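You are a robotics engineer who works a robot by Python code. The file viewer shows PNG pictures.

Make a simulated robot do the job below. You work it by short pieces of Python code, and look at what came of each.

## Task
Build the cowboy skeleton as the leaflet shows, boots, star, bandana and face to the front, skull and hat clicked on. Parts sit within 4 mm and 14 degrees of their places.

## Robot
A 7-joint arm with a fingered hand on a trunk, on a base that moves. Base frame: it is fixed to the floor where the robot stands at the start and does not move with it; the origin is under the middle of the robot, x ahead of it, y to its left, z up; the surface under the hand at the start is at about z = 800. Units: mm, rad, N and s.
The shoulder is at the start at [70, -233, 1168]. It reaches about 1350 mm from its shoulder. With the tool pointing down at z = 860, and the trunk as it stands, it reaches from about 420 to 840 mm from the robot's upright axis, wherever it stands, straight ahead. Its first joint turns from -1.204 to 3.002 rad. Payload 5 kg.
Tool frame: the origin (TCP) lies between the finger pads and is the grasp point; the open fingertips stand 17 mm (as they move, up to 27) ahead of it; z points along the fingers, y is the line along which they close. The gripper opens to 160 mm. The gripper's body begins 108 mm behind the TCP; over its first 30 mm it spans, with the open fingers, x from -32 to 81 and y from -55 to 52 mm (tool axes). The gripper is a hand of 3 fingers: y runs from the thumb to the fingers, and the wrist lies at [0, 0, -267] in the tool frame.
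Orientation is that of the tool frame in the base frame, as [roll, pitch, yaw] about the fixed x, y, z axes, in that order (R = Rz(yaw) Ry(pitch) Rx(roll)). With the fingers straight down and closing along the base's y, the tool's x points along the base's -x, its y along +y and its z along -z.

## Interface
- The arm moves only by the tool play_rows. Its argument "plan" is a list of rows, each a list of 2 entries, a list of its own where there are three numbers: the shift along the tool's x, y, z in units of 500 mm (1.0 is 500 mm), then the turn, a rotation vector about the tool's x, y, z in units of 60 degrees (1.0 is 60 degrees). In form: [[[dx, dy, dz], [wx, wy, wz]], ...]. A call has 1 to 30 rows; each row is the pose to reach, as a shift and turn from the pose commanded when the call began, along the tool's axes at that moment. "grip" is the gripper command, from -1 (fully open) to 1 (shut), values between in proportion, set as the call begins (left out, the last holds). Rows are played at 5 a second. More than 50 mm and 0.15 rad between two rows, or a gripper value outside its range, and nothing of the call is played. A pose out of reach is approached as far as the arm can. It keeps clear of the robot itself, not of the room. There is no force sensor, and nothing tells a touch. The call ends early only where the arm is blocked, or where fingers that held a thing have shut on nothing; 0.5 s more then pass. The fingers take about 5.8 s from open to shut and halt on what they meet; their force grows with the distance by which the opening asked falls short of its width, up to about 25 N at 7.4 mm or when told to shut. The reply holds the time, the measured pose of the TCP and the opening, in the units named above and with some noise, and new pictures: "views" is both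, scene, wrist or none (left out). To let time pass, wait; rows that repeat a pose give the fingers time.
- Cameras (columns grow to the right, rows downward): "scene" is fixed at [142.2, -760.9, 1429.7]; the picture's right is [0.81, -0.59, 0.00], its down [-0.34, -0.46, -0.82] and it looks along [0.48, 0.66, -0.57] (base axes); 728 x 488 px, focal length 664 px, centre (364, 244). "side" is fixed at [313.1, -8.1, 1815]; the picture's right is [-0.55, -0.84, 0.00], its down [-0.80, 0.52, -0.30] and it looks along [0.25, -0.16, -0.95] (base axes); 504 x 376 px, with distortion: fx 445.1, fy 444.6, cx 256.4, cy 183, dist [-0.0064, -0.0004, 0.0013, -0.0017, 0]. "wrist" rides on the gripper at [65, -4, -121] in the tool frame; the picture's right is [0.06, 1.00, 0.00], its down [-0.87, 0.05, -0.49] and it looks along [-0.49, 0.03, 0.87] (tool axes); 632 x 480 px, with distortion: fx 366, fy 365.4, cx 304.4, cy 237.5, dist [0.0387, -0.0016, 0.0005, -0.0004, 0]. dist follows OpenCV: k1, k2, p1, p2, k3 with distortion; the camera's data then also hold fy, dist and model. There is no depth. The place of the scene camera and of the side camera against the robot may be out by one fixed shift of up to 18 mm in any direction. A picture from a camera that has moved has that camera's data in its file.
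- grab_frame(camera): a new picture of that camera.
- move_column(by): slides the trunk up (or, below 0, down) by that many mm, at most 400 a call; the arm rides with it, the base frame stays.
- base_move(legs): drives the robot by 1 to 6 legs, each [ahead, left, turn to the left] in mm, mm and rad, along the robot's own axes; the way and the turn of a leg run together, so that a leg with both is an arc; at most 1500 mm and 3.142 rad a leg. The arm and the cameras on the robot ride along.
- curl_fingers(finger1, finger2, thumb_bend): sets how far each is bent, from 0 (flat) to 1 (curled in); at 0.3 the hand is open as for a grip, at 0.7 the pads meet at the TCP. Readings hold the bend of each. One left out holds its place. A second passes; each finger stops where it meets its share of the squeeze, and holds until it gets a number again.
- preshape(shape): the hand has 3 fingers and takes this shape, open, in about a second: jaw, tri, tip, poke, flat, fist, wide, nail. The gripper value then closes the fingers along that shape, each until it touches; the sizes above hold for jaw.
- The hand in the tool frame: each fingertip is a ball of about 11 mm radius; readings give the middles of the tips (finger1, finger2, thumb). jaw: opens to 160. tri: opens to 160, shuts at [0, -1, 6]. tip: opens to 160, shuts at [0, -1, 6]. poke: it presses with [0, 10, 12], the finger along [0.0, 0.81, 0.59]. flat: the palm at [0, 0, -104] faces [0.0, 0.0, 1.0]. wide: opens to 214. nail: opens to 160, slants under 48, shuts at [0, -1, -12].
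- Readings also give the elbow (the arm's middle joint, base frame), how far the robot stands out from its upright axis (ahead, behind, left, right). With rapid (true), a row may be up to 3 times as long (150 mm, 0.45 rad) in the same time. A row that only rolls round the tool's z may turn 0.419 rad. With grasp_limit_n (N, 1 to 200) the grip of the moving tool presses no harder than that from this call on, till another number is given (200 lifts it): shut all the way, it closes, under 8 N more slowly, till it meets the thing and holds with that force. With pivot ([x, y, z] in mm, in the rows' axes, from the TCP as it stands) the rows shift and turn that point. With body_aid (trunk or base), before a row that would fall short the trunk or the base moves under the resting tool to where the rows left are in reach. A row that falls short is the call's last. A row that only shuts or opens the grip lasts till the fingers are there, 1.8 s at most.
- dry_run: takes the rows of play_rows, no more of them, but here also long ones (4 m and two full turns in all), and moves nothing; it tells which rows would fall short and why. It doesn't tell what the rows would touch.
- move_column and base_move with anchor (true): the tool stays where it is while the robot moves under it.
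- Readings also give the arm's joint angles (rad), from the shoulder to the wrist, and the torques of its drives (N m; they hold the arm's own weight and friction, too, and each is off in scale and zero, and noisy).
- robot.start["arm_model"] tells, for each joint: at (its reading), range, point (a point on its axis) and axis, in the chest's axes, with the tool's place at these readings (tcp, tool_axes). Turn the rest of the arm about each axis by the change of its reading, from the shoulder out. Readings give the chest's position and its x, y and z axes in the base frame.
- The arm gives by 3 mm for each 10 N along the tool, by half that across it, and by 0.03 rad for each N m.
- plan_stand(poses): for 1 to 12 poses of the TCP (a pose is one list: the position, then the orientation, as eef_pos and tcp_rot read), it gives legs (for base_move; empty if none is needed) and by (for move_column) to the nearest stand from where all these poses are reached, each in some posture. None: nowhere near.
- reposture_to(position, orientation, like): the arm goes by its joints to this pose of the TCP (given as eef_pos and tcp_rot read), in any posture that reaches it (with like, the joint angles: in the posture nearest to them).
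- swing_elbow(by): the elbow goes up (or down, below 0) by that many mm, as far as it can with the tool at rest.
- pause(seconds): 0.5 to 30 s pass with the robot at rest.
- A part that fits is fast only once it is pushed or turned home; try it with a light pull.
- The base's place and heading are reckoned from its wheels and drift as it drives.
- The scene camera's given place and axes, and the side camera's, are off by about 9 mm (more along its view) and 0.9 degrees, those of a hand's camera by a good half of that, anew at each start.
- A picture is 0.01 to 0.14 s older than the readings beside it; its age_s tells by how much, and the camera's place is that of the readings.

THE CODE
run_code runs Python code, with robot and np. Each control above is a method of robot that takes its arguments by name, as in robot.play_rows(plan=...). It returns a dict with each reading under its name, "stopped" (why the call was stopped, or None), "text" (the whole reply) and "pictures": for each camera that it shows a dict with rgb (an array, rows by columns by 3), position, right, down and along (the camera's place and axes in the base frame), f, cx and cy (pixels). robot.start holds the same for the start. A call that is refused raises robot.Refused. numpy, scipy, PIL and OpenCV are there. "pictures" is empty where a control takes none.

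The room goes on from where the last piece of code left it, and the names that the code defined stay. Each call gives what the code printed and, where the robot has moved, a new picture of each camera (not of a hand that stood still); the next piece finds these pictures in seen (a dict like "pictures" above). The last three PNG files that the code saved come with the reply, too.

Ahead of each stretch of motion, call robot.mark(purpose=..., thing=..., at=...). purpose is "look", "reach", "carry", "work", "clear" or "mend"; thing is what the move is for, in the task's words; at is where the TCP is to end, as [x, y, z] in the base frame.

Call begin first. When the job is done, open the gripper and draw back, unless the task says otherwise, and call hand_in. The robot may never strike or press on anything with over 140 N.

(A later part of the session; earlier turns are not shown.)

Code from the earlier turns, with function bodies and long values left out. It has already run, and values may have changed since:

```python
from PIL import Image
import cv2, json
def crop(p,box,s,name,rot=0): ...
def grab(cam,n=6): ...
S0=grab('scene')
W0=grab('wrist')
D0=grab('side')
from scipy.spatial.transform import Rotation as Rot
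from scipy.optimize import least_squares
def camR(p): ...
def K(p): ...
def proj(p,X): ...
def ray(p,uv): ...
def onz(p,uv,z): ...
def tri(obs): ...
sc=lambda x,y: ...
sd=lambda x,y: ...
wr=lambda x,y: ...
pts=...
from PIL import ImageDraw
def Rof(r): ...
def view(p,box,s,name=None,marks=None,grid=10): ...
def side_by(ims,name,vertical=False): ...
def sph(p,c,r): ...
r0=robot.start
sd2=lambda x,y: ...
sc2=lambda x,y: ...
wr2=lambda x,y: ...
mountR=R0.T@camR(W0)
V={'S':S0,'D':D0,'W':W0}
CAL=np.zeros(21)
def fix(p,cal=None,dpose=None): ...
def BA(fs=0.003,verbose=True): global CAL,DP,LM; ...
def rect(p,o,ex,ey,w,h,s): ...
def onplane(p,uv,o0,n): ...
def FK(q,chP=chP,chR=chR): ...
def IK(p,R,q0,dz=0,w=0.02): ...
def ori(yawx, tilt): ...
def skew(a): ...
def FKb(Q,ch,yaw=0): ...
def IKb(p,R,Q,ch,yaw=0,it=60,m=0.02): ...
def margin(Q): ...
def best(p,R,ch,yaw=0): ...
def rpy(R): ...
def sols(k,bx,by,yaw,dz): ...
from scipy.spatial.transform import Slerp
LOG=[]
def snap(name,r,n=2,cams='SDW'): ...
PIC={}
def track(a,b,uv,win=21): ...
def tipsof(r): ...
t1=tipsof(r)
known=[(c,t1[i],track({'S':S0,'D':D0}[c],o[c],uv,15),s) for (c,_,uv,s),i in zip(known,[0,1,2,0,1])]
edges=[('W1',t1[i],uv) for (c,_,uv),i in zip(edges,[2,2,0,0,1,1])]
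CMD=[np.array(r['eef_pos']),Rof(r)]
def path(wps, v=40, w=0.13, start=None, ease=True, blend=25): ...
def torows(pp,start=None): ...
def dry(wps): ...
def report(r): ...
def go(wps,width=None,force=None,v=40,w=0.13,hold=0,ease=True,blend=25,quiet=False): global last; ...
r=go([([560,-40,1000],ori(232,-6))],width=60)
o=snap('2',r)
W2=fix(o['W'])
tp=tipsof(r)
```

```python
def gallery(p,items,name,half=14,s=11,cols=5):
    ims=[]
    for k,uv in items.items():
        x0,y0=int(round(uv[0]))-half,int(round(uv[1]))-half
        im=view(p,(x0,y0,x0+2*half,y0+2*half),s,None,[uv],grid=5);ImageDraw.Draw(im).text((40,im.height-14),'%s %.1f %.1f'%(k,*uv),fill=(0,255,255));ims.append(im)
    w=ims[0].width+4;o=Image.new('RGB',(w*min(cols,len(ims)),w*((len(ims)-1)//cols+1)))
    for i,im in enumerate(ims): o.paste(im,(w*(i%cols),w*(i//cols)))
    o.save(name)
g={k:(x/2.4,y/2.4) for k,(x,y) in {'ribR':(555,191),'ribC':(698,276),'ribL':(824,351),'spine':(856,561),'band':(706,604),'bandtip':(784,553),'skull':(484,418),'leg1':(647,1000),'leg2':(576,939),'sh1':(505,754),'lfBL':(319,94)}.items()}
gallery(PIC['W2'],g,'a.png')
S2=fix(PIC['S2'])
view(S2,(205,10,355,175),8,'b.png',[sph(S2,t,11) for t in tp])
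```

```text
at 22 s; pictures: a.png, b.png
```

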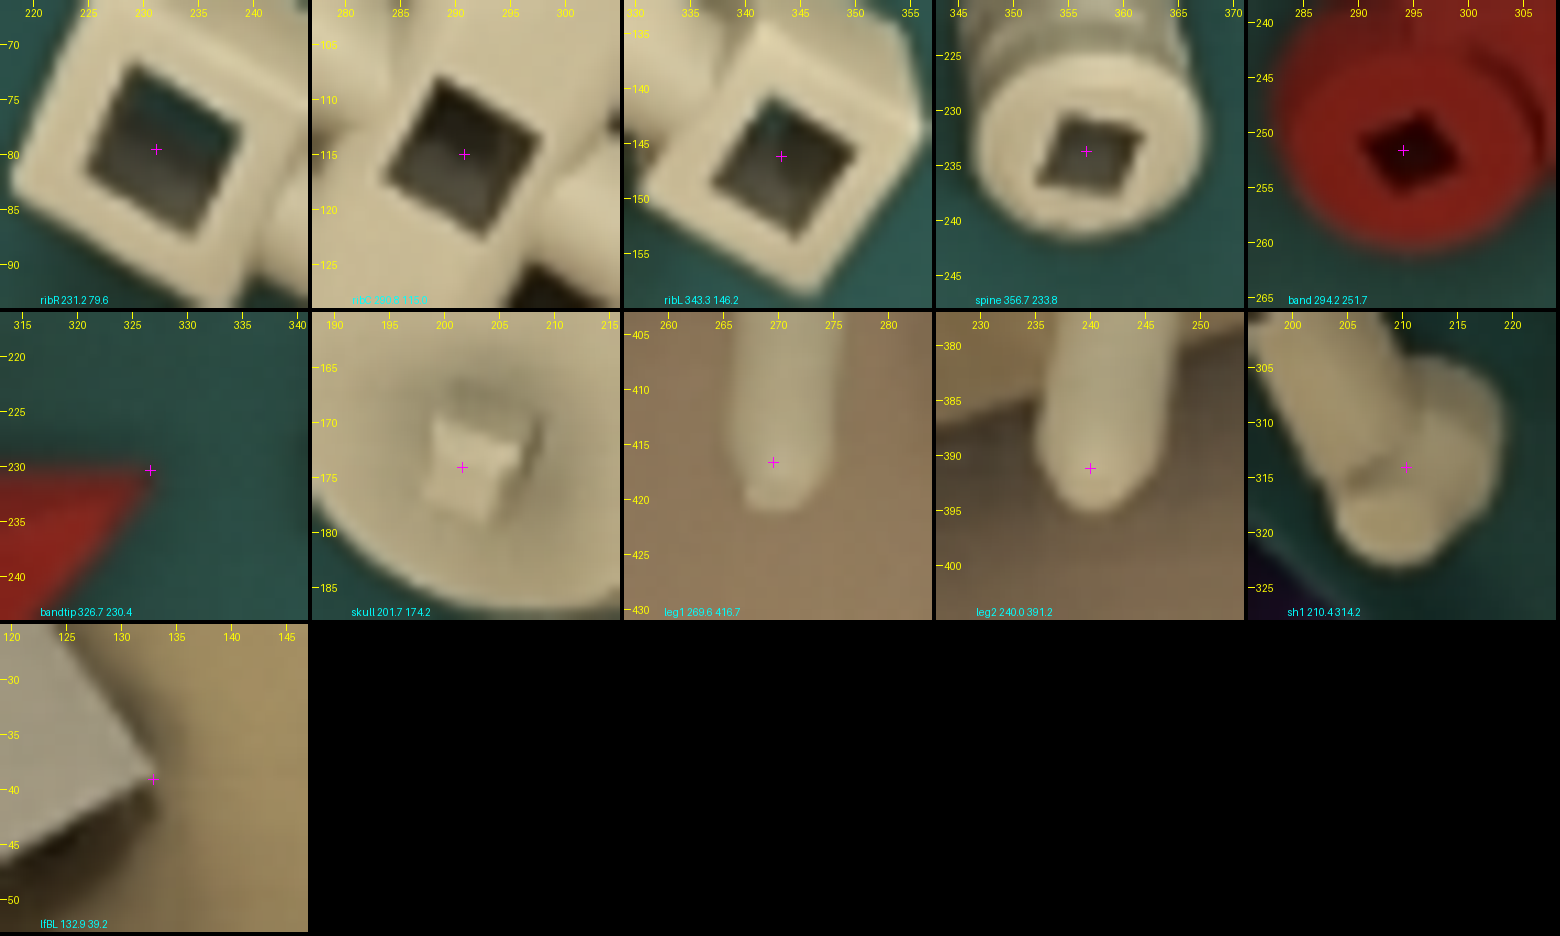

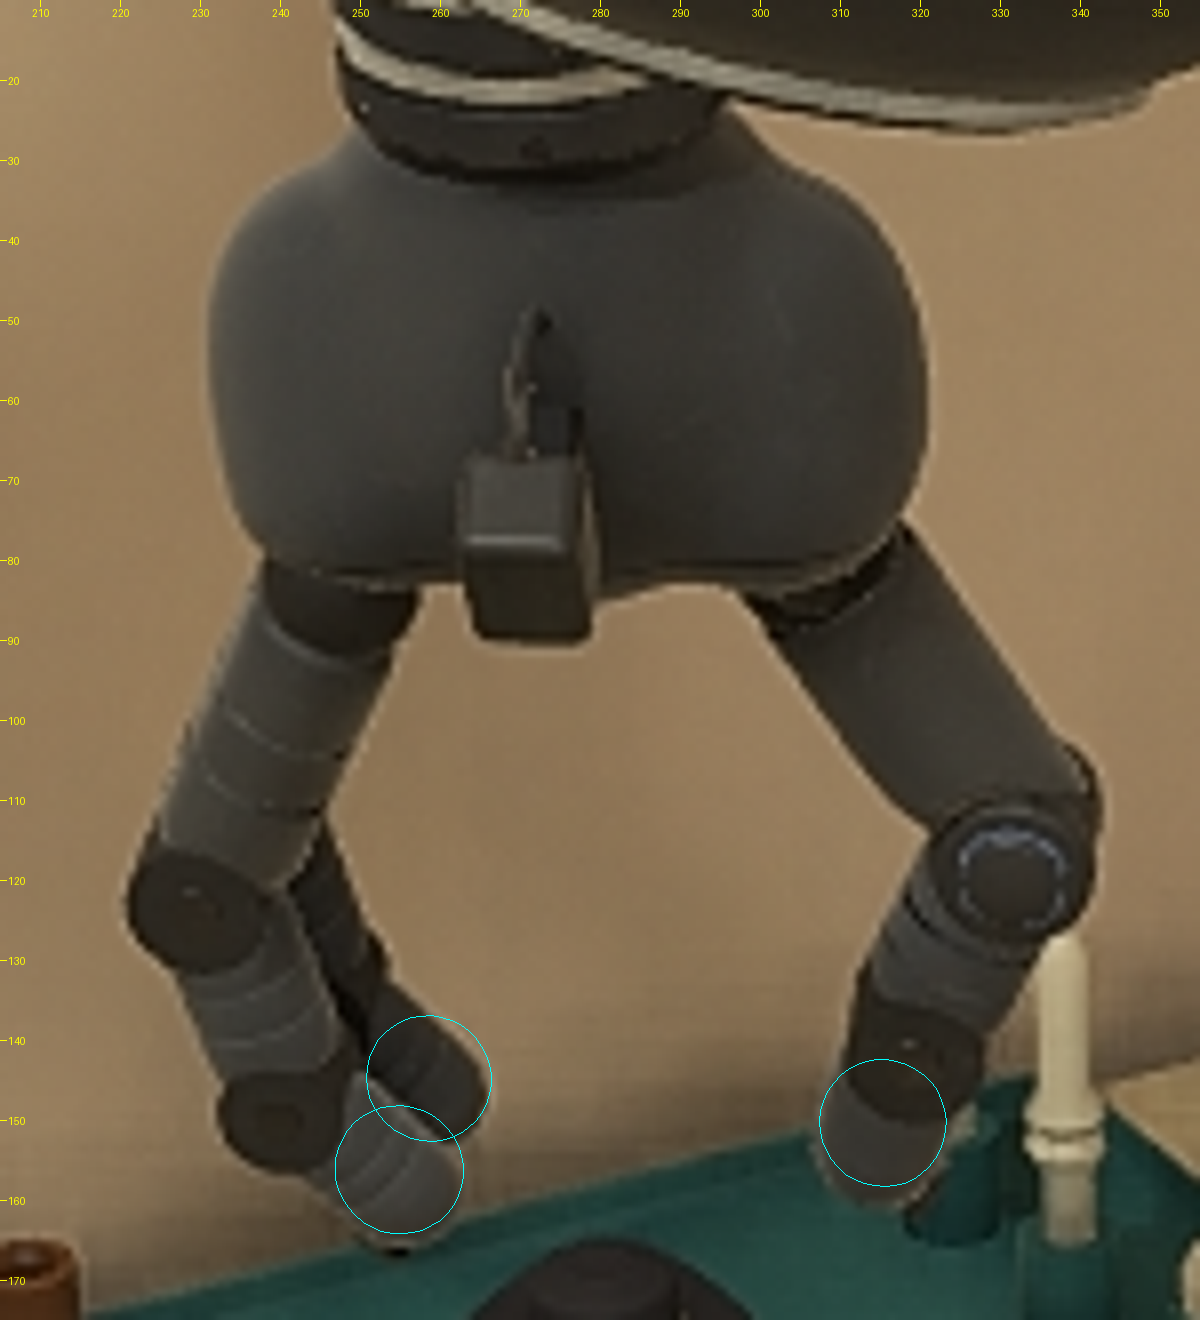

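```python
from scipy.ndimage import map_coordinates
MOUNTP=np.array([65,-4,-121.])
def upd_mount():
    global MOUNTR
    L=[Rof(p['rd']).T@camR(p) for k,p in PIC.items() if k[0]=='W']+[mountR]
    MOUNTR=Rot.from_matrix(L).mean().as_matrix()
    return np.mean([Rof(p['rd']).T@(p['position']-p['rd']['eef_pos']) for k,p in PIC.items() if k[0]=='W'],0),MOUNTR.T.round(4).tolist()
print(upd_mount())
def tcp_of(p):
    R=camR(p)@MOUNTR.T;return p['position']-R@MOUNTP,R
def tips_of(p):
    t,R=tcp_of(p);return t+np.array(p['rd']['fingertips'])@R.T
def edge_search(img,uv,n,L=4):
    ts=np.arange(-L-1,L+1.01,0.25);x=uv[0]-.5+ts*n[0];y=uv[1]-.5+ts*n[1]
    v=np.stack([np.mean([map_coordinates(img[...,c].astype(float),[y+k*n[0],x-k*n[1]],order=1,mode='nearest') for k in(-.7,0,.7)],0) for c in range(3)],1)
    g=np.linalg.norm(v[4:]-v[:-4],axis=1);tt=ts[2:-2];i=g.argmax()
    m=(np.abs(tt-tt[i])<=1.01);wv=np.maximum(g[m]-0.4*g[i],0)
    return np.array(uv)+np.array(n)*float((wv@tt[m])/(wv.sum()+1e-9)),g[i]
def tip_edges(name,angs=((150,180,210,240,270),(150,180,210,240),(0,-30,-60,-90,20))):
    p=fix(PIC[name]);out=[]
    for i,t in enumerate(tips_of(PIC[name])):
        rad=(11,11,12)[i];c=proj(p,t);C=sph(p,t,rad)
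        for a in angs[i]:
            n=np.array([np.cos(np.radians(a)),np.sin(np.radians(a))]);uv=C[np.argmax(C@n)]
            e,gm=edge_search(p['rgb'],uv,n,5)
            if gm>8: out.append((name,t,tuple(e),i))
    return out
for k,uv in g.items():
    if k!='sh1': pts[k]['W2']=uv
pts['ribR']['W2']=(231.7,79.7);pts['ribC']['W2']=(290.6,115.2);pts['ribL']['W2']=(343.5,147.1);pts['spine']['W2']=(356.8,234.1);pts['band']['W2']=(294.8,251.9);pts['skull']['W2']=(202.0,174.7)
pts['leg1']['W2']=(269.7,418.6);pts['leg2']['W2']=(240.2,392.5);pts['lfBL']['W2']=(133.2,38.4)
V['W2']=PIC['W2']
edges=tip_edges('W1',((180,210,240,270),(180,210,240),(0,-30,-60,-90)))+tip_edges('W2')
t1=tips_of(PIC['W1']);t2=tips_of(PIC['W2'])
known=[(c,t1[i],uv,s) for (c,_,uv,s),i in zip(known,[0,1,2,0,1])]+[('S',t2[0],(254.6,158.2),.7),('S',t2[1],(257.6,145.2),.7),('S',t2[2],(315.0,151.9),.7)]
def BA(fs=0.003,verbose=True,sp=.3,sr=.0012):
    global CAL,LM,DP,RAD
    names=[k for k in pts if len([c for c in pts[k] if c in V])>1]
    wv=[k for k in V if V[k]['kind']=='W']
    X0=np.array([tri([(fix(V[c]),uv) for c,uv in pts[k].items() if c in V])[0] for k in names])
    obs={c:([i for i,k in enumerate(names) if c in pts[k]],np.array([pts[k][c] for k in names if c in pts[k]])) for c in V}
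    sig=np.array([12,12,20,.012,.012,.012,fs]*2+[4,4,12,.007,.007,.007,fs])
    n0=23+6*len(wv)
    def res(x):
        cal=x[:21];rad=x[21:23];dp=x[23:n0].reshape(-1,6);X=x[n0:].reshape(-1,3)
        F={c:fix(V[c],cal,dp[wv.index(c)] if c in wv else None) for c in V}
        o=[cal/sig,(rad-[11,12])/.5,(dp/np.array([sp]*3+[sr]*3)).ravel()]
        for c,(idx,uv) in obs.items():
            if idx: o.append(((proj(F[c],X[idx])-uv)/0.4).ravel())
        for c,Xk,uv,s in known: o.append((proj(F[c],Xk)-uv)/s)
        for c,Xk,uv,i in edges:
            oo,d=ray(F[c],uv);o.append([(np.linalg.norm(np.cross(Xk-oo,d))-rad[i//2])/0.8])
        return np.concatenate(o)
    s=least_squares(res,np.concatenate([CAL,[11,12],np.zeros(6*len(wv)),X0.ravel()]),x_scale='jac',loss='soft_l1',f_scale=2)
    CAL=s.x[:21];RAD=s.x[21:23];DP=dict(zip(wv,s.x[23:n0].reshape(-1,6)));LM=dict(zip(names,s.x[n0:].reshape(-1,3)))
    sdv=np.sqrt(np.diag(np.linalg.inv(s.jac.T@s.jac)))
    sc_=np.array([1,1,1,57.3,57.3,57.3,100])
    print('cost',s.cost,len(s.fun)-len(s.x),'rad',RAD);print(CAL.reshape(3,7)*sc_);print('sd',sdv[14:21]*sc_)
    for k in DP: print(k,DP[k]*[1,1,1,1e3,1e3,1e3])
    sl=sdv[n0:].reshape(-1,3)
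    if verbose:
        for i,k in enumerate(names): print(k,LM[k],sl[i],{c:float(round(np.linalg.norm(proj(fix(V[c],None,DP.get(c)),LM[k])-uv),1)) for c,uv in pts[k].items() if c in V})
BA()
print(tcp_of(PIC['W1'])[0],tcp_of(PIC['W2'])[0])
W2=fix(PIC['W2'],None,DP['W2'])
view(W2,(160,160,460,310),5,'a.png',[e[2] for e in edges if e[0]=='W2']+[sph(W2,t,RAD[i//2]) for i,t in enumerate(t2)],grid=20)
```

```text
(array([  64.95,   -4.25, -119.91]), [[0.0622, 0.9981, -0.0006], [-0.8695, 0.0539, -0.491], [-0.49, 0.031, 0.8712]])
cost 31.456829196296724 112 rad [10.67 12.27]
[[ 16.11  -0.29  -0.22  -0.68   0.54  -0.25   0.06]
 [ -5.52 -12.     7.98  -0.14  -0.52  -0.72   0.02]
 [ -1.4   -5.53 -15.94  -0.54  -0.25  -0.15   0.05]]
sd [0.66 0.63 0.96 0.18 0.15 0.14 0.27]
W1 [ 0.02  0.09  0.02 -0.16 -0.4  -0.61]
W2 [ 0.05 -0.09 -0.03 -0.15  0.07  0.61]
ribL [548.42 -11.3  858.03] [0.62 0.91 1.46] {'S': 0.0, 'D': 0.3, 'W1': 0.1, 'W2': 0.1}
ribC [567.52 -53.21 858.01] [0.67 0.77 1.39] {'S': 0.3, 'D': 0.1, 'W1': 0.3, 'W2': 0.2}
ribR [586.69 -95.32 858.44] [0.72 0.69 1.29] {'S': 0.1, 'D': 0.0, 'W1': 0.1, 'W2': 0.0}
spine [588.56  85.72 827.21] [0.86 1.44 1.72] {'S': 0.0, 'D': 0.2, 'W1': 0.2, 'W2': 0.2}
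band [659.07  77.46 814.63] [1.1  1.52 1.82] {'S': 0.1, 'D': 0.1, 'W1': 0.1, 'W2': 0.1}
bandtip [619.49  80.5  803.13] [0.99 1.51 1.89] {'S': 0.3, 'D': 0.2, 'W1': 0.6, 'W2': 0.4}
skull [655.05 -54.48 856.23] [0.96 0.93 1.53] {'S': 0.6, 'D': 0.4, 'W1': 0.6, 'W2': 0.1}
pelvis [558.85 170.58 828.94] [1.09 1.74 1.88] {'S': 0.1, 'D': 0.1}
boot1 [557.64 244.41 844.52] [1.18 1.98 1.94] {'S': 0.0, 'D': 0.0}
boot2 [720.13   8.45 845.96] [1.39 1.47 1.76] {'S': 0.1, 'D': 0.2}
leg1 [780.62 204.62 903.64] [1.57 2.   1.72] {'S': 0.2, 'D': 0.0, 'W2': 0.1}
leg2 [774.36 144.99 903.98] [1.52 1.78 1.63] {'S': 0.2, 'D': 0.4, 'W2': 0.1}
sh1 [765.77  73.97 854.7 ] [1.55 1.7  1.88] {'S': 0.0, 'D': 0.0}
sh2 [755.27 -39.68 854.03] [1.49 1.43 1.74] {'S': 0.2, 'D': 0.2}
rodtop [ 539.69 -411.47 1065.81] [0.79 0.71 0.91] {'S': 0.2, 'D': 0.4, 'W1': 0.2}
pegL [ 542.68 -385.91  831.25] [1.25 0.79 1.77] {'S': 0.2, 'D': 0.3, 'W1': 0.0}
pegR [ 538.4  -437.67  831.06] [1.37 0.92 1.83] {'S': 0.2, 'D': 0.4, 'W1': 0.3}
cBL [ 606.65 -332.66  817.7 ] [1.31 0.82 1.8 ] {'S': 0.1, 'D': 0.5, 'W1': 0.3}
cFL [ 488.92 -322.28  816.03] [1.1  0.69 1.82] {'S': 0.2, 'D': 0.3, 'W1': 0.3}
cBR [ 591.81 -501.6   816.89] [1.64 1.19 1.98] {'S': 0.2, 'W1': 0.2}
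collar [ 539.21 -411.12  925.82] [1.09 0.77 1.39] {'S': 1.0, 'D': 0.5, 'W1': 0.4}
lfBL [ 646.44 -156.1   802.88] [1.05 0.87 1.48] {'S': 0.1, 'D': 0.4, 'W1': 0.1, 'W2': 0.1}
lfTL [ 795.82 -170.24 1063.96] [1.6  0.97 1.38] {'D': 0.5, 'W1': 0.2}
[ 573.26 -280.4  1128.61] [ 559.97  -39.39 1001.41]
at 22 s; pictures: a.png
```

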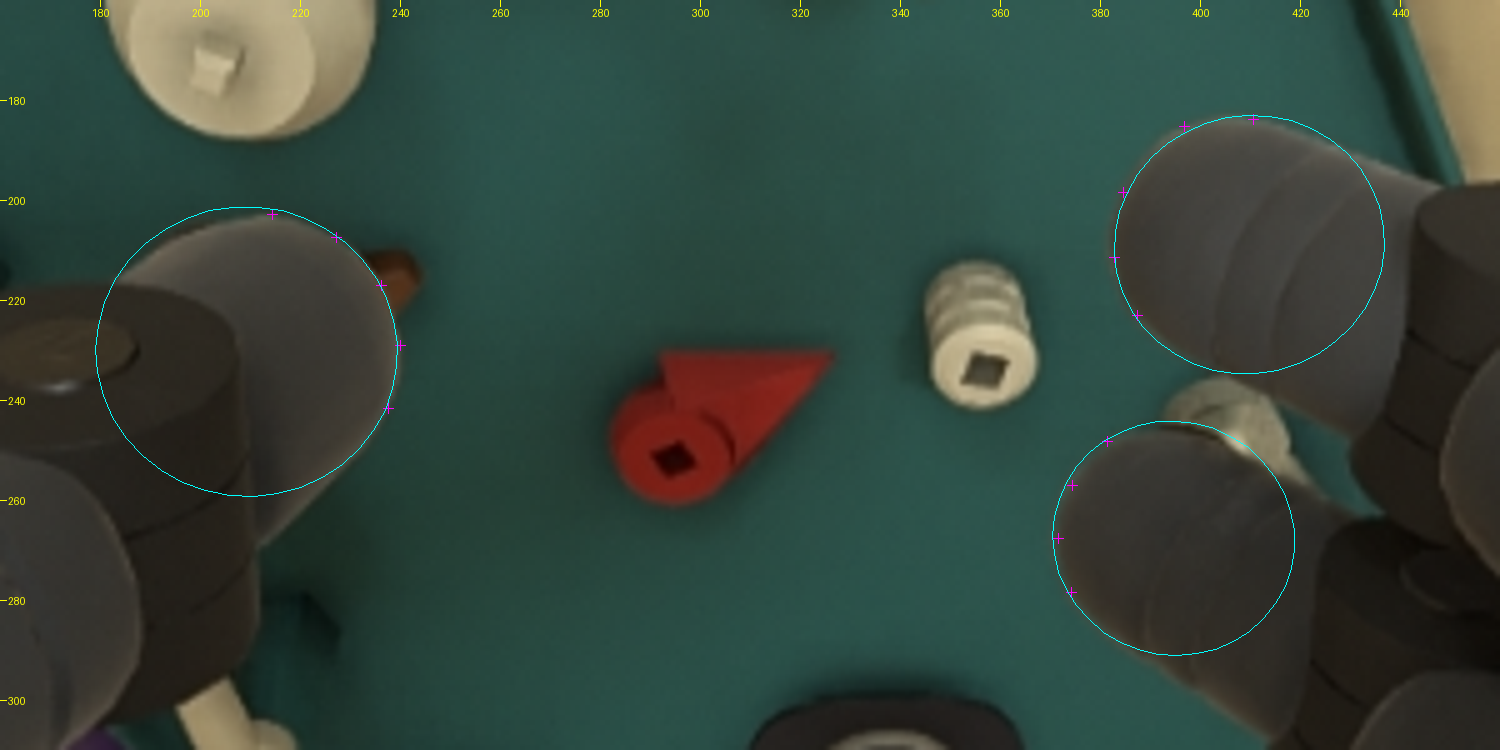

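```python
def tcp_for(pt,R,off): return np.array(pt,float)-R@np.array(off,float)
Rg=ori(287,-14)
pg=tcp_for([557.6,244.4,834],Rg,[0,2.4,5.5])
r=go([(pg+[0,-25,90],Rg),(pg+[0,-6,48],Rg)],width=52)
o=snap('3',r)
W3=fix(o['W']);print(r['fingertips'],tcp_of(o['W'])[0]-CMD[0],Rot.from_matrix(tcp_of(o['W'])[1]@CMD[1].T).as_rotvec()*1e3)
view(W3,(100,0,532,330),3.5,'a.png',[proj(W3,x) for x in LM.values()],grid=20)
```

```text
t 24.6 pos [561.4, 237.5, 889.9] err [ 1.12 -0.33  2.56] mrad [-2. -0. -6.] w 51.4 stopped None
   q [0.949, 0.948, -1.143, 1.499, -1.251, -0.19, -0.709] elbow [424.6, -237.5, 1304.6] tq [43.1, 20.03, 17.72, 7.94, 1.06, -0.11, -0.44] trunk 53.0
   !! ["joints allow a turn about the tool's z of: [3.84, -2.443]"]
mount [  65.2    -2.86 -118.48] [ 0.3  -3.64  0.56]
[[14.9, 35.9, 6.8], [-14.8, 36.3, 7.2], [0.1, -38.3, 4.6]] [-0.23 -0.21  0.15] [-1.6  0.2 -4.6]
at 25 s; pictures: scene, wrist, side, a.png
```

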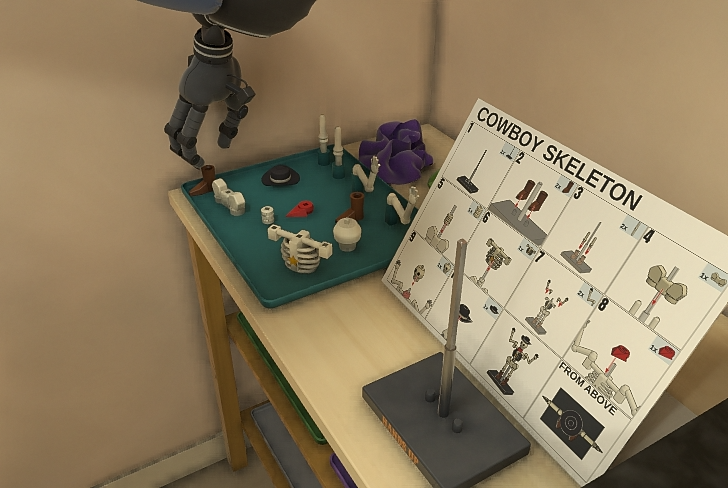

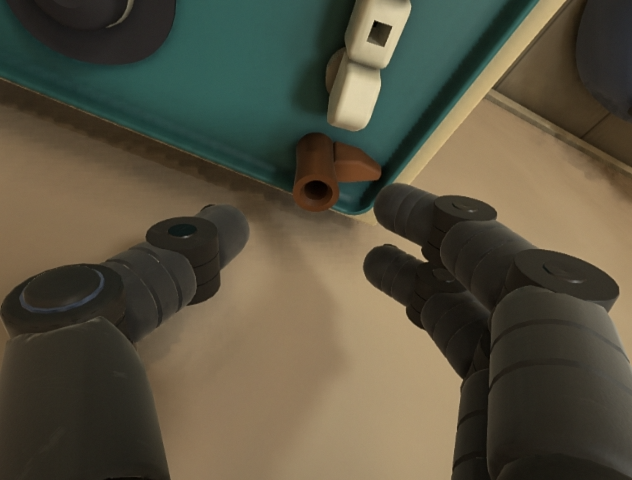

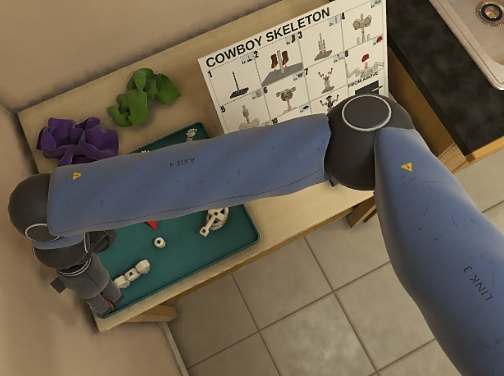

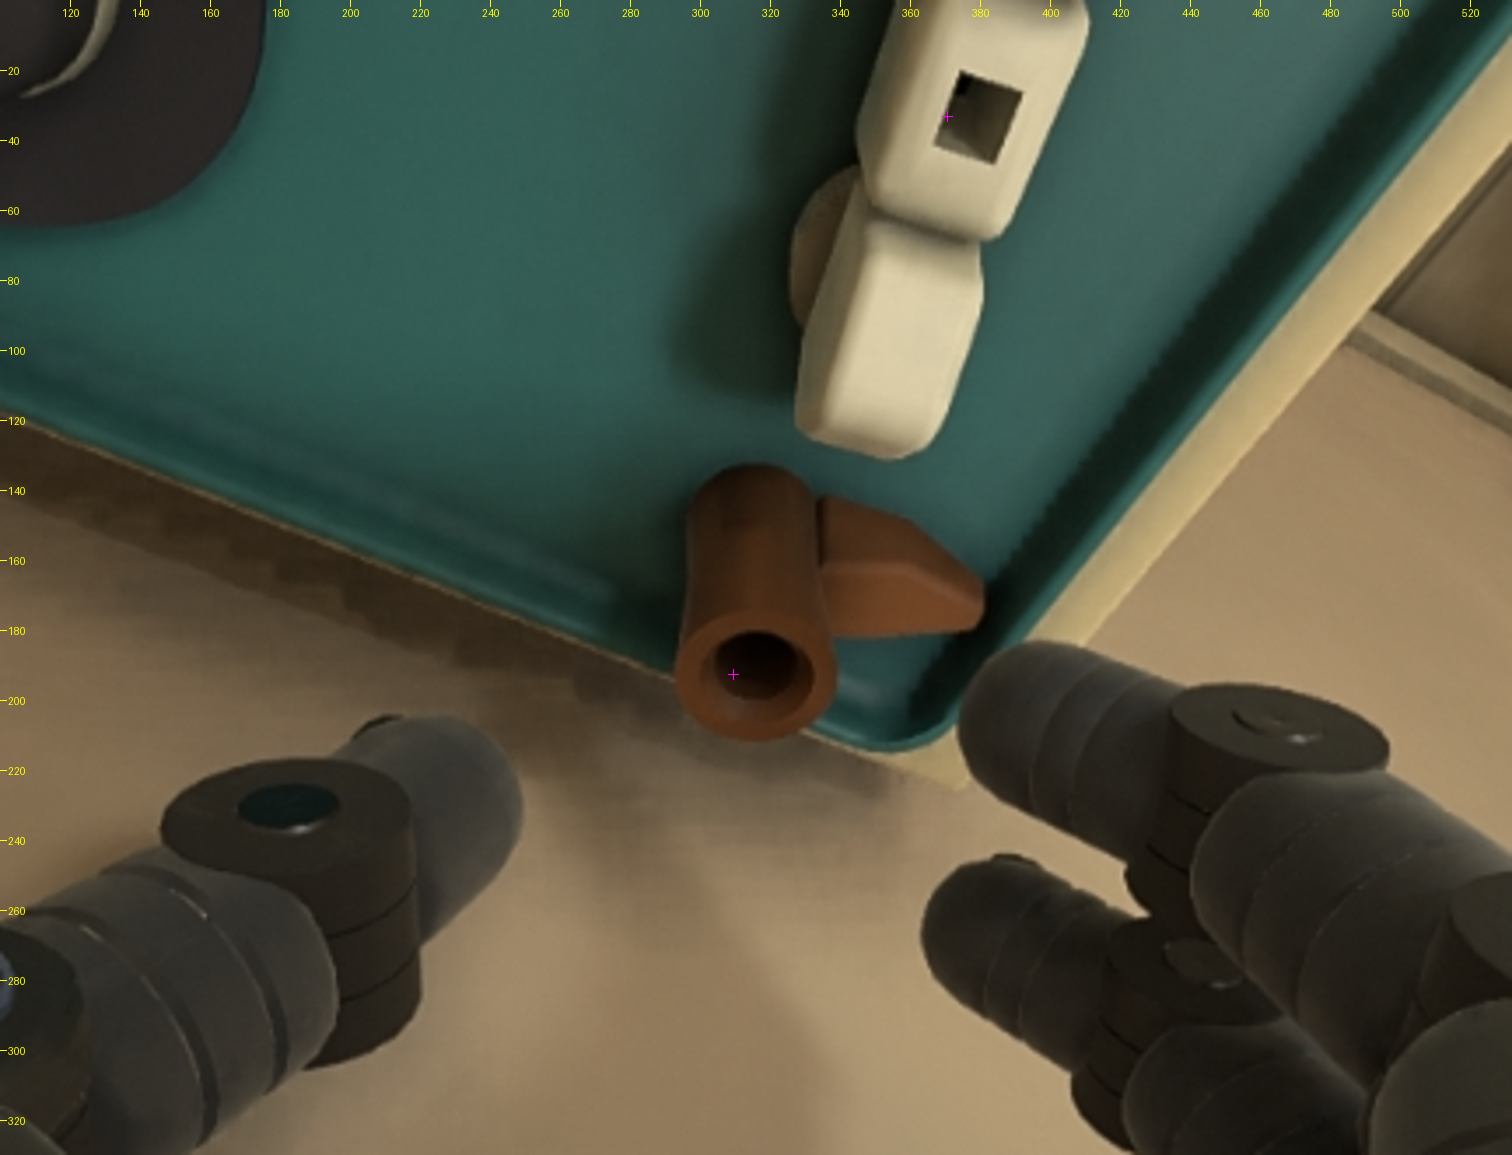

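```python
V['W3']=PIC['W3']
w3=lambda x,y:(100+x/3.5,y/3.5)
pts['boot1']['W3']=w3(756,678);pts['pelvis']['W3']=w3(979,118.5)
edges+=tip_edges('W3',((150,180,210,240,270),(120,150,180,210),(0,-30,-60,20)))
BA(sp=0.6,sr=0.002)
def circ(c,r,R=np.eye(3),n=48):
    t=np.linspace(0,2*np.pi,n);return np.array(c)+r*(np.outer(np.cos(t),R[:,0])+np.outer(np.sin(t),R[:,1]))
W3=fix(PIC['W3']);S3=fix(PIC['S3'])
zb=LM['boot1'][2];b=onz(W3,pts['boot1']['W3'],zb);print('local boot',b)
print('dia',np.linalg.norm(onz(W3,w3(675,675),zb)-onz(W3,w3(837,680),zb)),np.linalg.norm(onz(W3,w3(699,676),zb)-onz(W3,w3(813,679),zb)),np.linalg.norm(onz(W3,w3(715,665),zb-3)-onz(W3,w3(797,667),zb-3)))
for z in (802,805,808):
    t_=onz(W3,w3(984,603),z);print('toe',t_,np.degrees(np.arctan2(*(t_-b)[1::-1])))
print([onz(W3,w3(*u),LM['pelvis'][2]) for u in [(961,70),(1023,92),(996,164),(934,145)]])
mk=lambda p:[proj(p,circ([b[0],b[1],z],rr)) for z,rr in((zb,12),(zb-45,11.5))]
side_by([view(W3,(280,120,400,220),7,None,mk(W3)),view(S3,(160,120,260,220),7,None,mk(S3)+[sph(S3,t,11) for t in tips_of(PIC['W3'])])],'a.png')
```

```text
cost 33.9343795948121 129 rad [10.65 12.09]
[[ 18.8   -0.64   2.49  -0.66   0.36  -0.31   0.04]
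 [ -5.38 -11.74   9.64  -0.11  -0.5   -0.88   0.04]
 [ -1.92  -5.48 -16.14  -0.46  -0.14  -0.27  -0.  ]]
sd [0.65 0.67 0.97 0.19 0.14 0.15 0.26]
W1 [ 0.25  0.41 -0.09 -0.74 -1.46 -0.83]
W2 [-0.02 -0.22  0.25  0.35  0.95  1.19]
W3 [ 0.35 -0.05 -0.24 -0.29 -0.74 -0.16]
ribL [547.67 -12.17 859.31] [0.58 0.73 1.27] {'S': 0.0, 'D': 0.3, 'W1': 0.1, 'W2': 0.2}
ribC [566.85 -53.88 859.25] [0.64 0.63 1.23] {'S': 0.4, 'D': 0.1, 'W1': 0.2, 'W2': 0.2}
ribR [586.1  -95.8  859.64] [0.7  0.59 1.15] {'S': 0.2, 'D': 0.1, 'W1': 0.1, 'W2': 0.1}
spine [587.31  84.52 828.71] [0.69 1.09 1.47] {'S': 0.1, 'D': 0.2, 'W1': 0.1, 'W2': 0.2}
band [657.56  76.47 816.13] [0.88 1.18 1.58] {'S': 0.1, 'D': 0.1, 'W1': 0.1, 'W2': 0.1}
bandtip [618.11  79.37 804.72] [0.81 1.16 1.63] {'S': 0.3, 'D': 0.2, 'W1': 0.6, 'W2': 0.5}
skull [654.07 -54.91 857.46] [0.85 0.77 1.39] {'S': 0.6, 'D': 0.3, 'W1': 0.6, 'W2': 0.1}
pelvis [556.92 168.74 830.99] [0.49 0.68 1.29] {'S': 0.3, 'D': 0.1, 'W3': 0.1}
boot1 [555.71 242.04 846.29] [0.52 1.04 1.33] {'S': 0.0, 'D': 0.2, 'W3': 0.1}
boot2 [718.56   7.86 847.27] [1.16 1.22 1.6 ] {'S': 0.2, 'D': 0.2}
leg1 [778.33 203.55 904.56] [1.15 1.57 1.65] {'S': 0.2, 'D': 0.0, 'W2': 0.1}
leg2 [772.27 144.12 904.92] [1.14 1.42 1.56] {'S': 0.2, 'D': 0.4, 'W2': 0.0}
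sh1 [763.84  73.27 855.98] [1.22 1.38 1.73] {'S': 0.0, 'D': 0.0}
sh2 [753.73 -40.   855.27] [1.26 1.21 1.61] {'S': 0.2, 'D': 0.2}
rodtop [ 540.03 -411.36 1066.32] [0.78 0.7  0.85] {'S': 0.2, 'D': 0.4, 'W1': 0.2}
pegL [ 542.77 -385.75  832.87] [1.27 0.81 1.54] {'S': 0.2, 'D': 0.3, 'W1': 0.0}
pegR [ 538.62 -437.33  832.74] [1.38 0.92 1.6 ] {'S': 0.2, 'D': 0.3, 'W1': 0.3}
cBL [ 606.37 -332.5   819.3 ] [1.3  0.8  1.59] {'S': 0.1, 'D': 0.5, 'W1': 0.3}
cFL [ 489.04 -322.47  817.7 ] [1.15 0.71 1.57] {'S': 0.3, 'D': 0.3, 'W1': 0.4}
cBR [ 591.92 -500.84  818.69] [1.63 1.15 1.73] {'S': 0.3, 'W1': 0.3}
collar [ 539.44 -410.91  926.99] [1.1  0.78 1.24] {'S': 1.0, 'D': 0.5, 'W1': 0.4}
lfBL [ 645.75 -156.24  804.23] [1.02 0.74 1.33] {'S': 0.1, 'D': 0.5, 'W1': 0.1, 'W2': 0.1}
lfTL [ 794.95 -169.99 1064.48] [1.47 0.89 1.35] {'D': 0.3, 'W1': 0.1}
local boot [555.13 242.31 846.29]
dia 23.699072538113185 16.674192366381945 12.136790036148664
toe [510.79 243.02 802.  ] 179.0813530421884
toe [512.12 241.39 805.  ] -178.77813679909082
toe [513.45 239.76 808.  ] -176.50487494660663
[array([560.61, 165.28, 830.99]), array([552.95, 164.79, 830.99]), array([552.12, 172.45, 830.99]), array([559.93, 173.17, 830.99])]
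at 25 s; pictures: a.png
```

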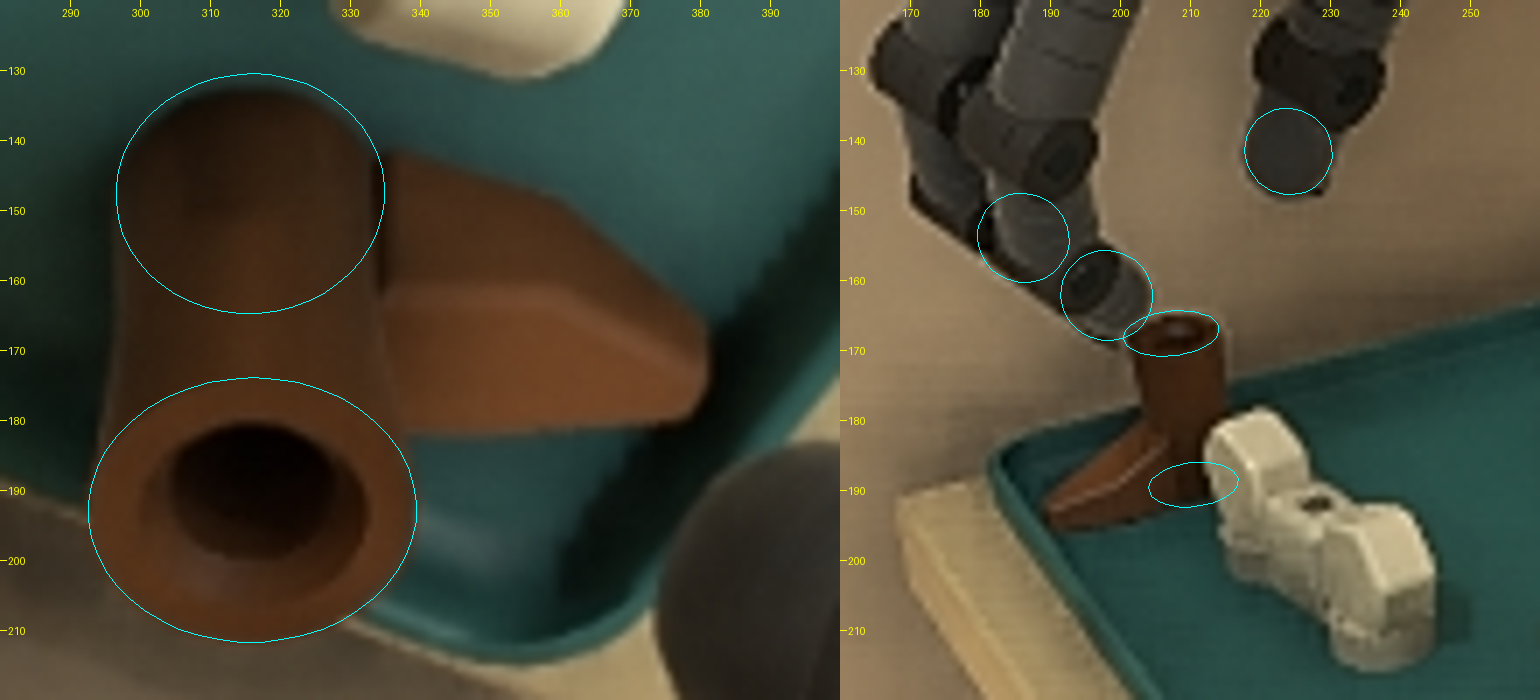

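```python
def meas(o):
    t,R=tcp_of(o['W']);print('tips',o['W']['rd']['fingertips'],'cam tcp err',t-CMD[0],Rot.from_matrix(R@CMD[1].T).as_rotvec()*1e3)
def shut(force,n=1):
    return go([(CMD[0],CMD[1])],width=0,force=force,hold=n-1)
pg=tcp_for([555.3,242.2,833.5],Rg,[0,2.5,5.5])
r=go([(pg,Rg)],width=38,v=14)
r=shut(10)
o=snap('4',r);meas(o)
W4=fix(o['W'])
mk=lambda p:[proj(p,circ([555.3,242.2,z],rr)) for z,rr in((846.3,11.8),(802.3,11))]
view(W4,(220,140,420,300),6,'a.png',mk(W4)+[sph(W4,t,RAD[i//2]) for i,t in enumerate(tips_of(o['W']))])
```

```text
t 26.1 pos [558.0, 241.1, 840.9] err [-0.08 -0.56  2.06] mrad [-0. -1. -6.] w 38.4 stopped None
   q [0.908, 0.916, -1.159, 1.442, -1.187, -0.204, -0.757] elbow [420.9, -226.7, 1283.7] tq [43.31, 20.92, 16.75, 8.19, 1.04, -0.06, -0.51] trunk 53.0
   !! ["joints allow a turn about the tool's z of: [3.84, -2.269]"]
t 28.2 pos [558.1, 241.2, 841.4] err [ 0.02 -0.46  2.56] mrad [-0. -1. -6.] w 14.0 stopped None
   q [0.908, 0.916, -1.159, 1.442, -1.187, -0.206, -0.757] elbow [420.9, -226.7, 1283.7] tq [43.25, 20.36, 16.25, 7.76, 1.06, -0.03, -0.5] trunk 53.0
   !! ["joints allow a turn about the tool's z of: [3.84, -2.269]"]
mount [  65.36   -3.26 -120.77] [ 1.78 -4.28  0.9 ]
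tips [[15.1, 17.3, 6.1], [-14.7, 18.0, 5.6], [0.3, -17.4, 4.2]] cam tcp err [-0.57 -0.78  2.38] [ 1.65 -1.43 -5.57]
at 28 s; pictures: scene, wrist, side, a.png
```

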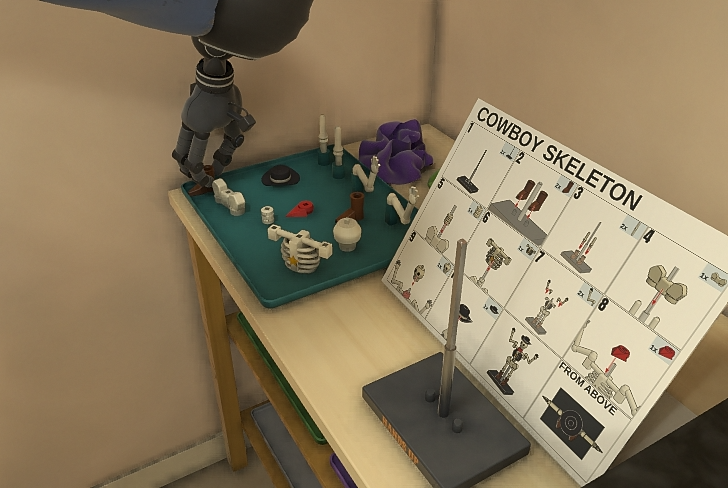

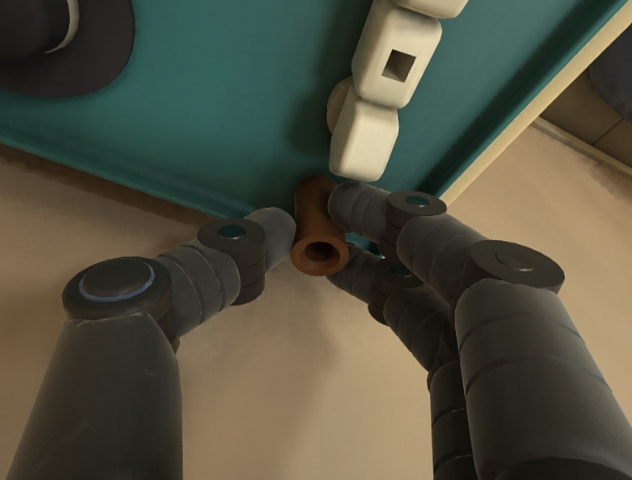

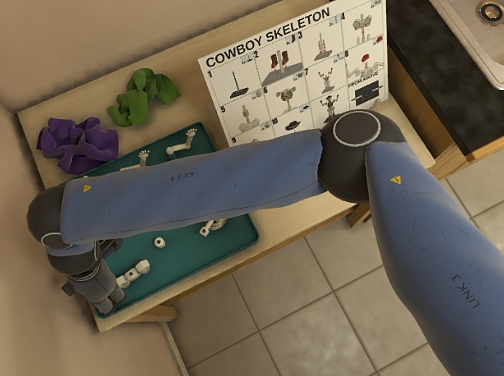

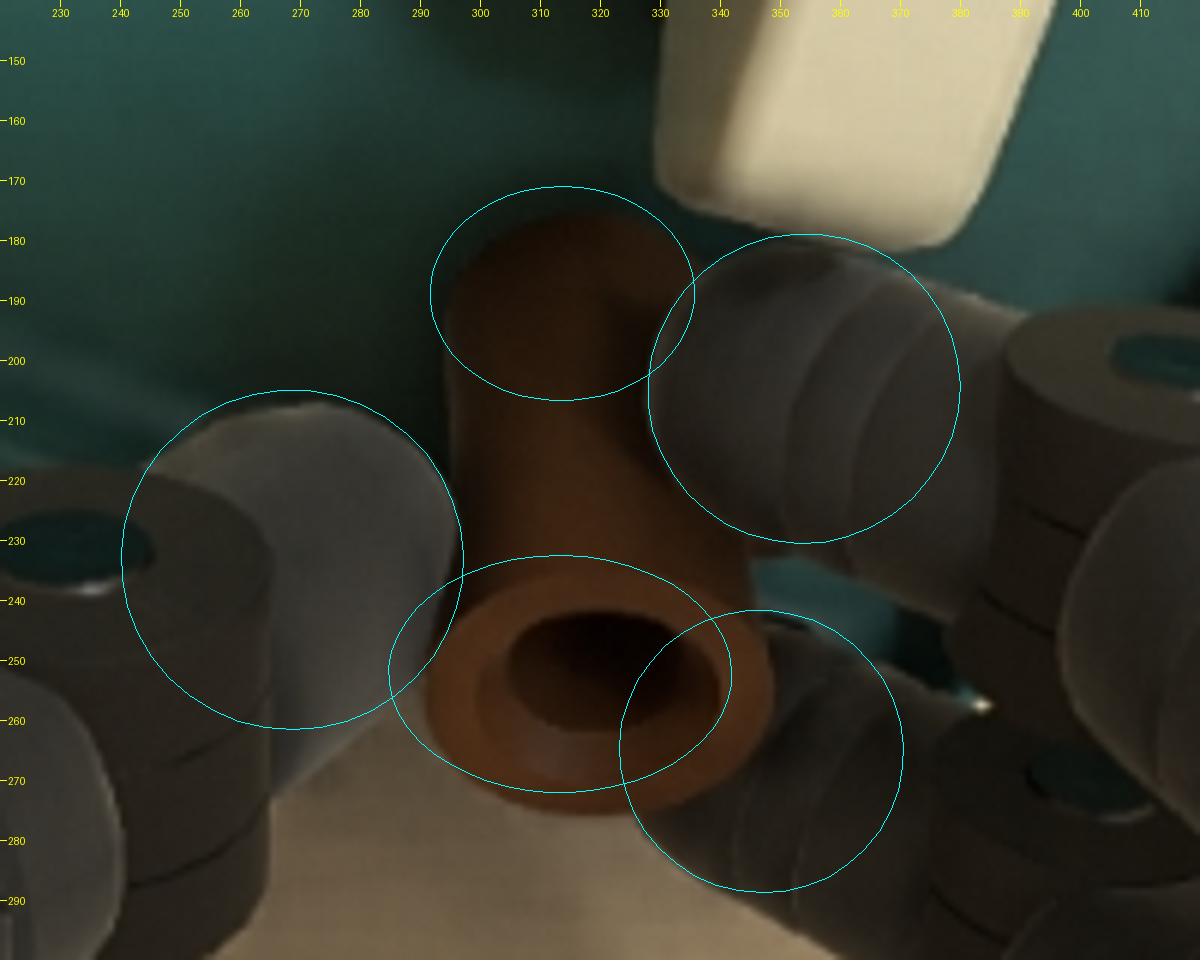

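```python
print(upd_mount())
def viaeef(p,pos=None,R=None):
    q=dict(p);R=Rof(p['rd']) if R is None else R;pos=np.array(p['rd']['eef_pos']) if pos is None else pos
    q['position']=pos+R@MOUNTP;q['right'],q['down'],q['along']=(R@MOUNTR).T;return q
MOUNTP=np.array([65.2,-3.7,-120.])
items={}
for nm,f in (('pic',lambda p:p),('eef',viaeef)):
    X=onz(fix(f(PIC['W3'])),pts['pelvis']['W3'],831);items[nm]=proj(fix(f(PIC['W4'])),X)
gallery(PIC['W4'],items,'a.png',half=25,s=12)
for k in ('W1','W2','W3','W4'):
    rd=PIC[k]['rd'];f=FK(rd['joint angles'],np.array(rd['chest position']),np.array(rd['chest axes']).T)
    print(k,rd['eef_pos'],tcp_of(PIC[k])[0],f[0],rd['chest position'],rd['robot x, y, heading'])
print(seen['wrist']['position'],PIC['W4']['position'],[robot.grab_frame(camera='wrist')['pictures']['wrist']['position'] for i in range(3)])
```

```text
(array([  65.12,   -3.66, -119.77]), [[0.0626, 0.998, -0.0004], [-0.8693, 0.0543, -0.4914], [-0.4904, 0.0311, 0.8709]])
W1 [572.9, -280.5, 1129.0] [ 573.41 -280.71 1129.58] [ 569.13 -279.94 1135.03] [-291.5, -6.1, 1495.2] [-296.7, 0.3, 0.754]
W2 [559.2, -39.1, 1003.0] [ 560.24  -39.55 1002.39] [ 556.14  -37.55 1006.68] [-290.2, -3.4, 1496.4] [-296.7, 0.3, 0.754]
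W3 [561.4, 237.5, 889.9] [560.38 237.61 888.46] [558.43 236.45 893.29] [-289.2, -2.6, 1497.6] [-296.7, 0.3, 0.754]
W4 [558.1, 241.2, 841.4] [557.83 240.87 842.2 ] [556.35 241.26 846.15] [-289.4, -2.7, 1497.5] [-296.7, 0.3, 0.754]
[587.7 153.4 942.8] [587.7 153.4 942.8] [array([587.7, 153.4, 942.8]), array([587.7, 153.4, 942.8]), array([587.7, 153.4, 942.8])]
at 28 s; pictures: a.png
```

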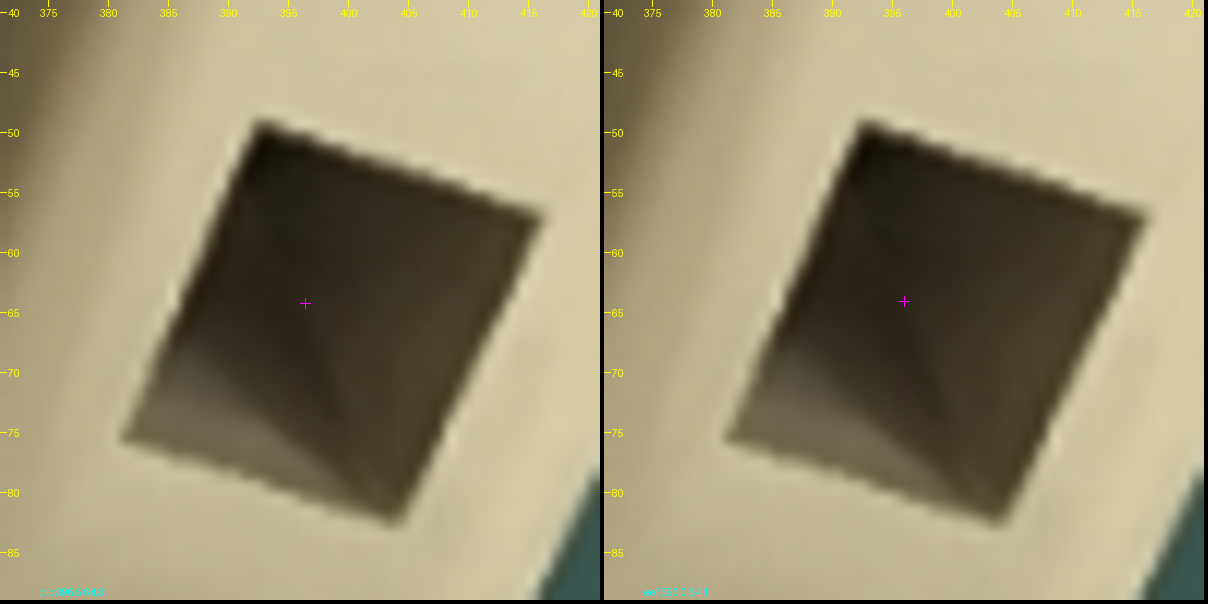

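```python
def fuse(p):
    if 'raw' not in p: p['raw']={k:p[k] for k in('position','right','down','along')}
    q=viaeef(p);p['position']=(p['raw']['position']+q['position'])/2
    p['right'],p['down'],p['along']=Rot.from_matrix([camR(p['raw']),camR(q)]).mean().as_matrix().T
for k in PIC:
    if k[0]=='W': fuse(PIC[k])
def snap(name,r=None,n=2,cams='SDW'):
    r=r or last;out={}
    for k,cam in (('S','scene'),('D','side'),('W','wrist')):
        if k in cams:
            p=grab(cam,n);p['kind']=k;p['rd']={a:b for a,b in r.items() if a!='pictures'};p['cmd']=[CMD[0].copy(),CMD[1].copy()];del p['r'];out[k]=p;PIC[k+name]=p
    if 'W' in out:
        meas(out);fuse(out['W'])
    return out
def report(r):
    e=np.array(r['eef_pos'])-CMD[0];er=Rot.from_matrix(Rof(r)@CMD[1].T).as_rotvec()
    print('t',r['time'],'pos',r['eef_pos'],'err',e,'mrad',(er*1000).round(),'w',r['grip_width'],'stopped',r['stopped'])
    print('   q',r['joint angles'],'elbow',r['elbow'],'tq',r['joint torques'],'trunk',r['trunk travel left (down, up)'][1])
    ex=[l for l in r['text'].split('\n') if l.split(':')[0] not in r0 and 'joints allow' not in l]
    if ex: print('   !!',ex)
CMD[0]=CMD[0]+[0,-0.2,2.1];CMD[1]=Rot.from_rotvec([0,-0.0007,-0.0045]).as_matrix()@CMD[1]
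Rp=ori(281.6,-14)
pR=tcp_for([538.6,-437.3,832.7+25+33],Rp,[0,4.5,5.5])
robot.mark(purpose='carry',thing='boot',at=[540,-437,857])
wps=[(CMD[0]+[0,0,45],CMD[1],20),([535,180,935],CMD[1]),([420,-300,935],Rp),([420,-450,925],Rp),([500,-490,910],Rp),(pR,Rp,25)]
dry(wps)
r=go(wps,v=46)
o=snap('5',r)
W5=fix(o['W'])
view(W5,(200,100,440,300),6,'a.png',[proj(W5,x) for x in LM.values()])
```

```text
every row is in reach
fingertips at the last pose, as now bent (base frame): [[531.0, -454.0, 887.0], [525.0, -426.0, 894.0], [562.0, -434.0, 893.0]]
t 33.6 pos [546.6, -439.2, 895.2] err [ 3.32 -1.5  -0.84] mrad [-2.  3.  5.] w 13.5 stopped None
   q [0.487, 1.792, -1.421, 1.557, -0.538, 0.422, -1.105] elbow [265.3, -554.8, 1575.9] tq [6.29, 50.4, 10.35, -1.34, 0.85, 0.03, -0.42] trunk 53.0
tips [[14.8, 15.8, 5.6], [-14.6, 17.4, 5.0], [0.3, -17.4, 4.2]] cam tcp err [ 1.58 -0.49 -0.64] [-0.54  4.62  4.45]
at 34 s; pictures: scene, wrist, side, a.png
```

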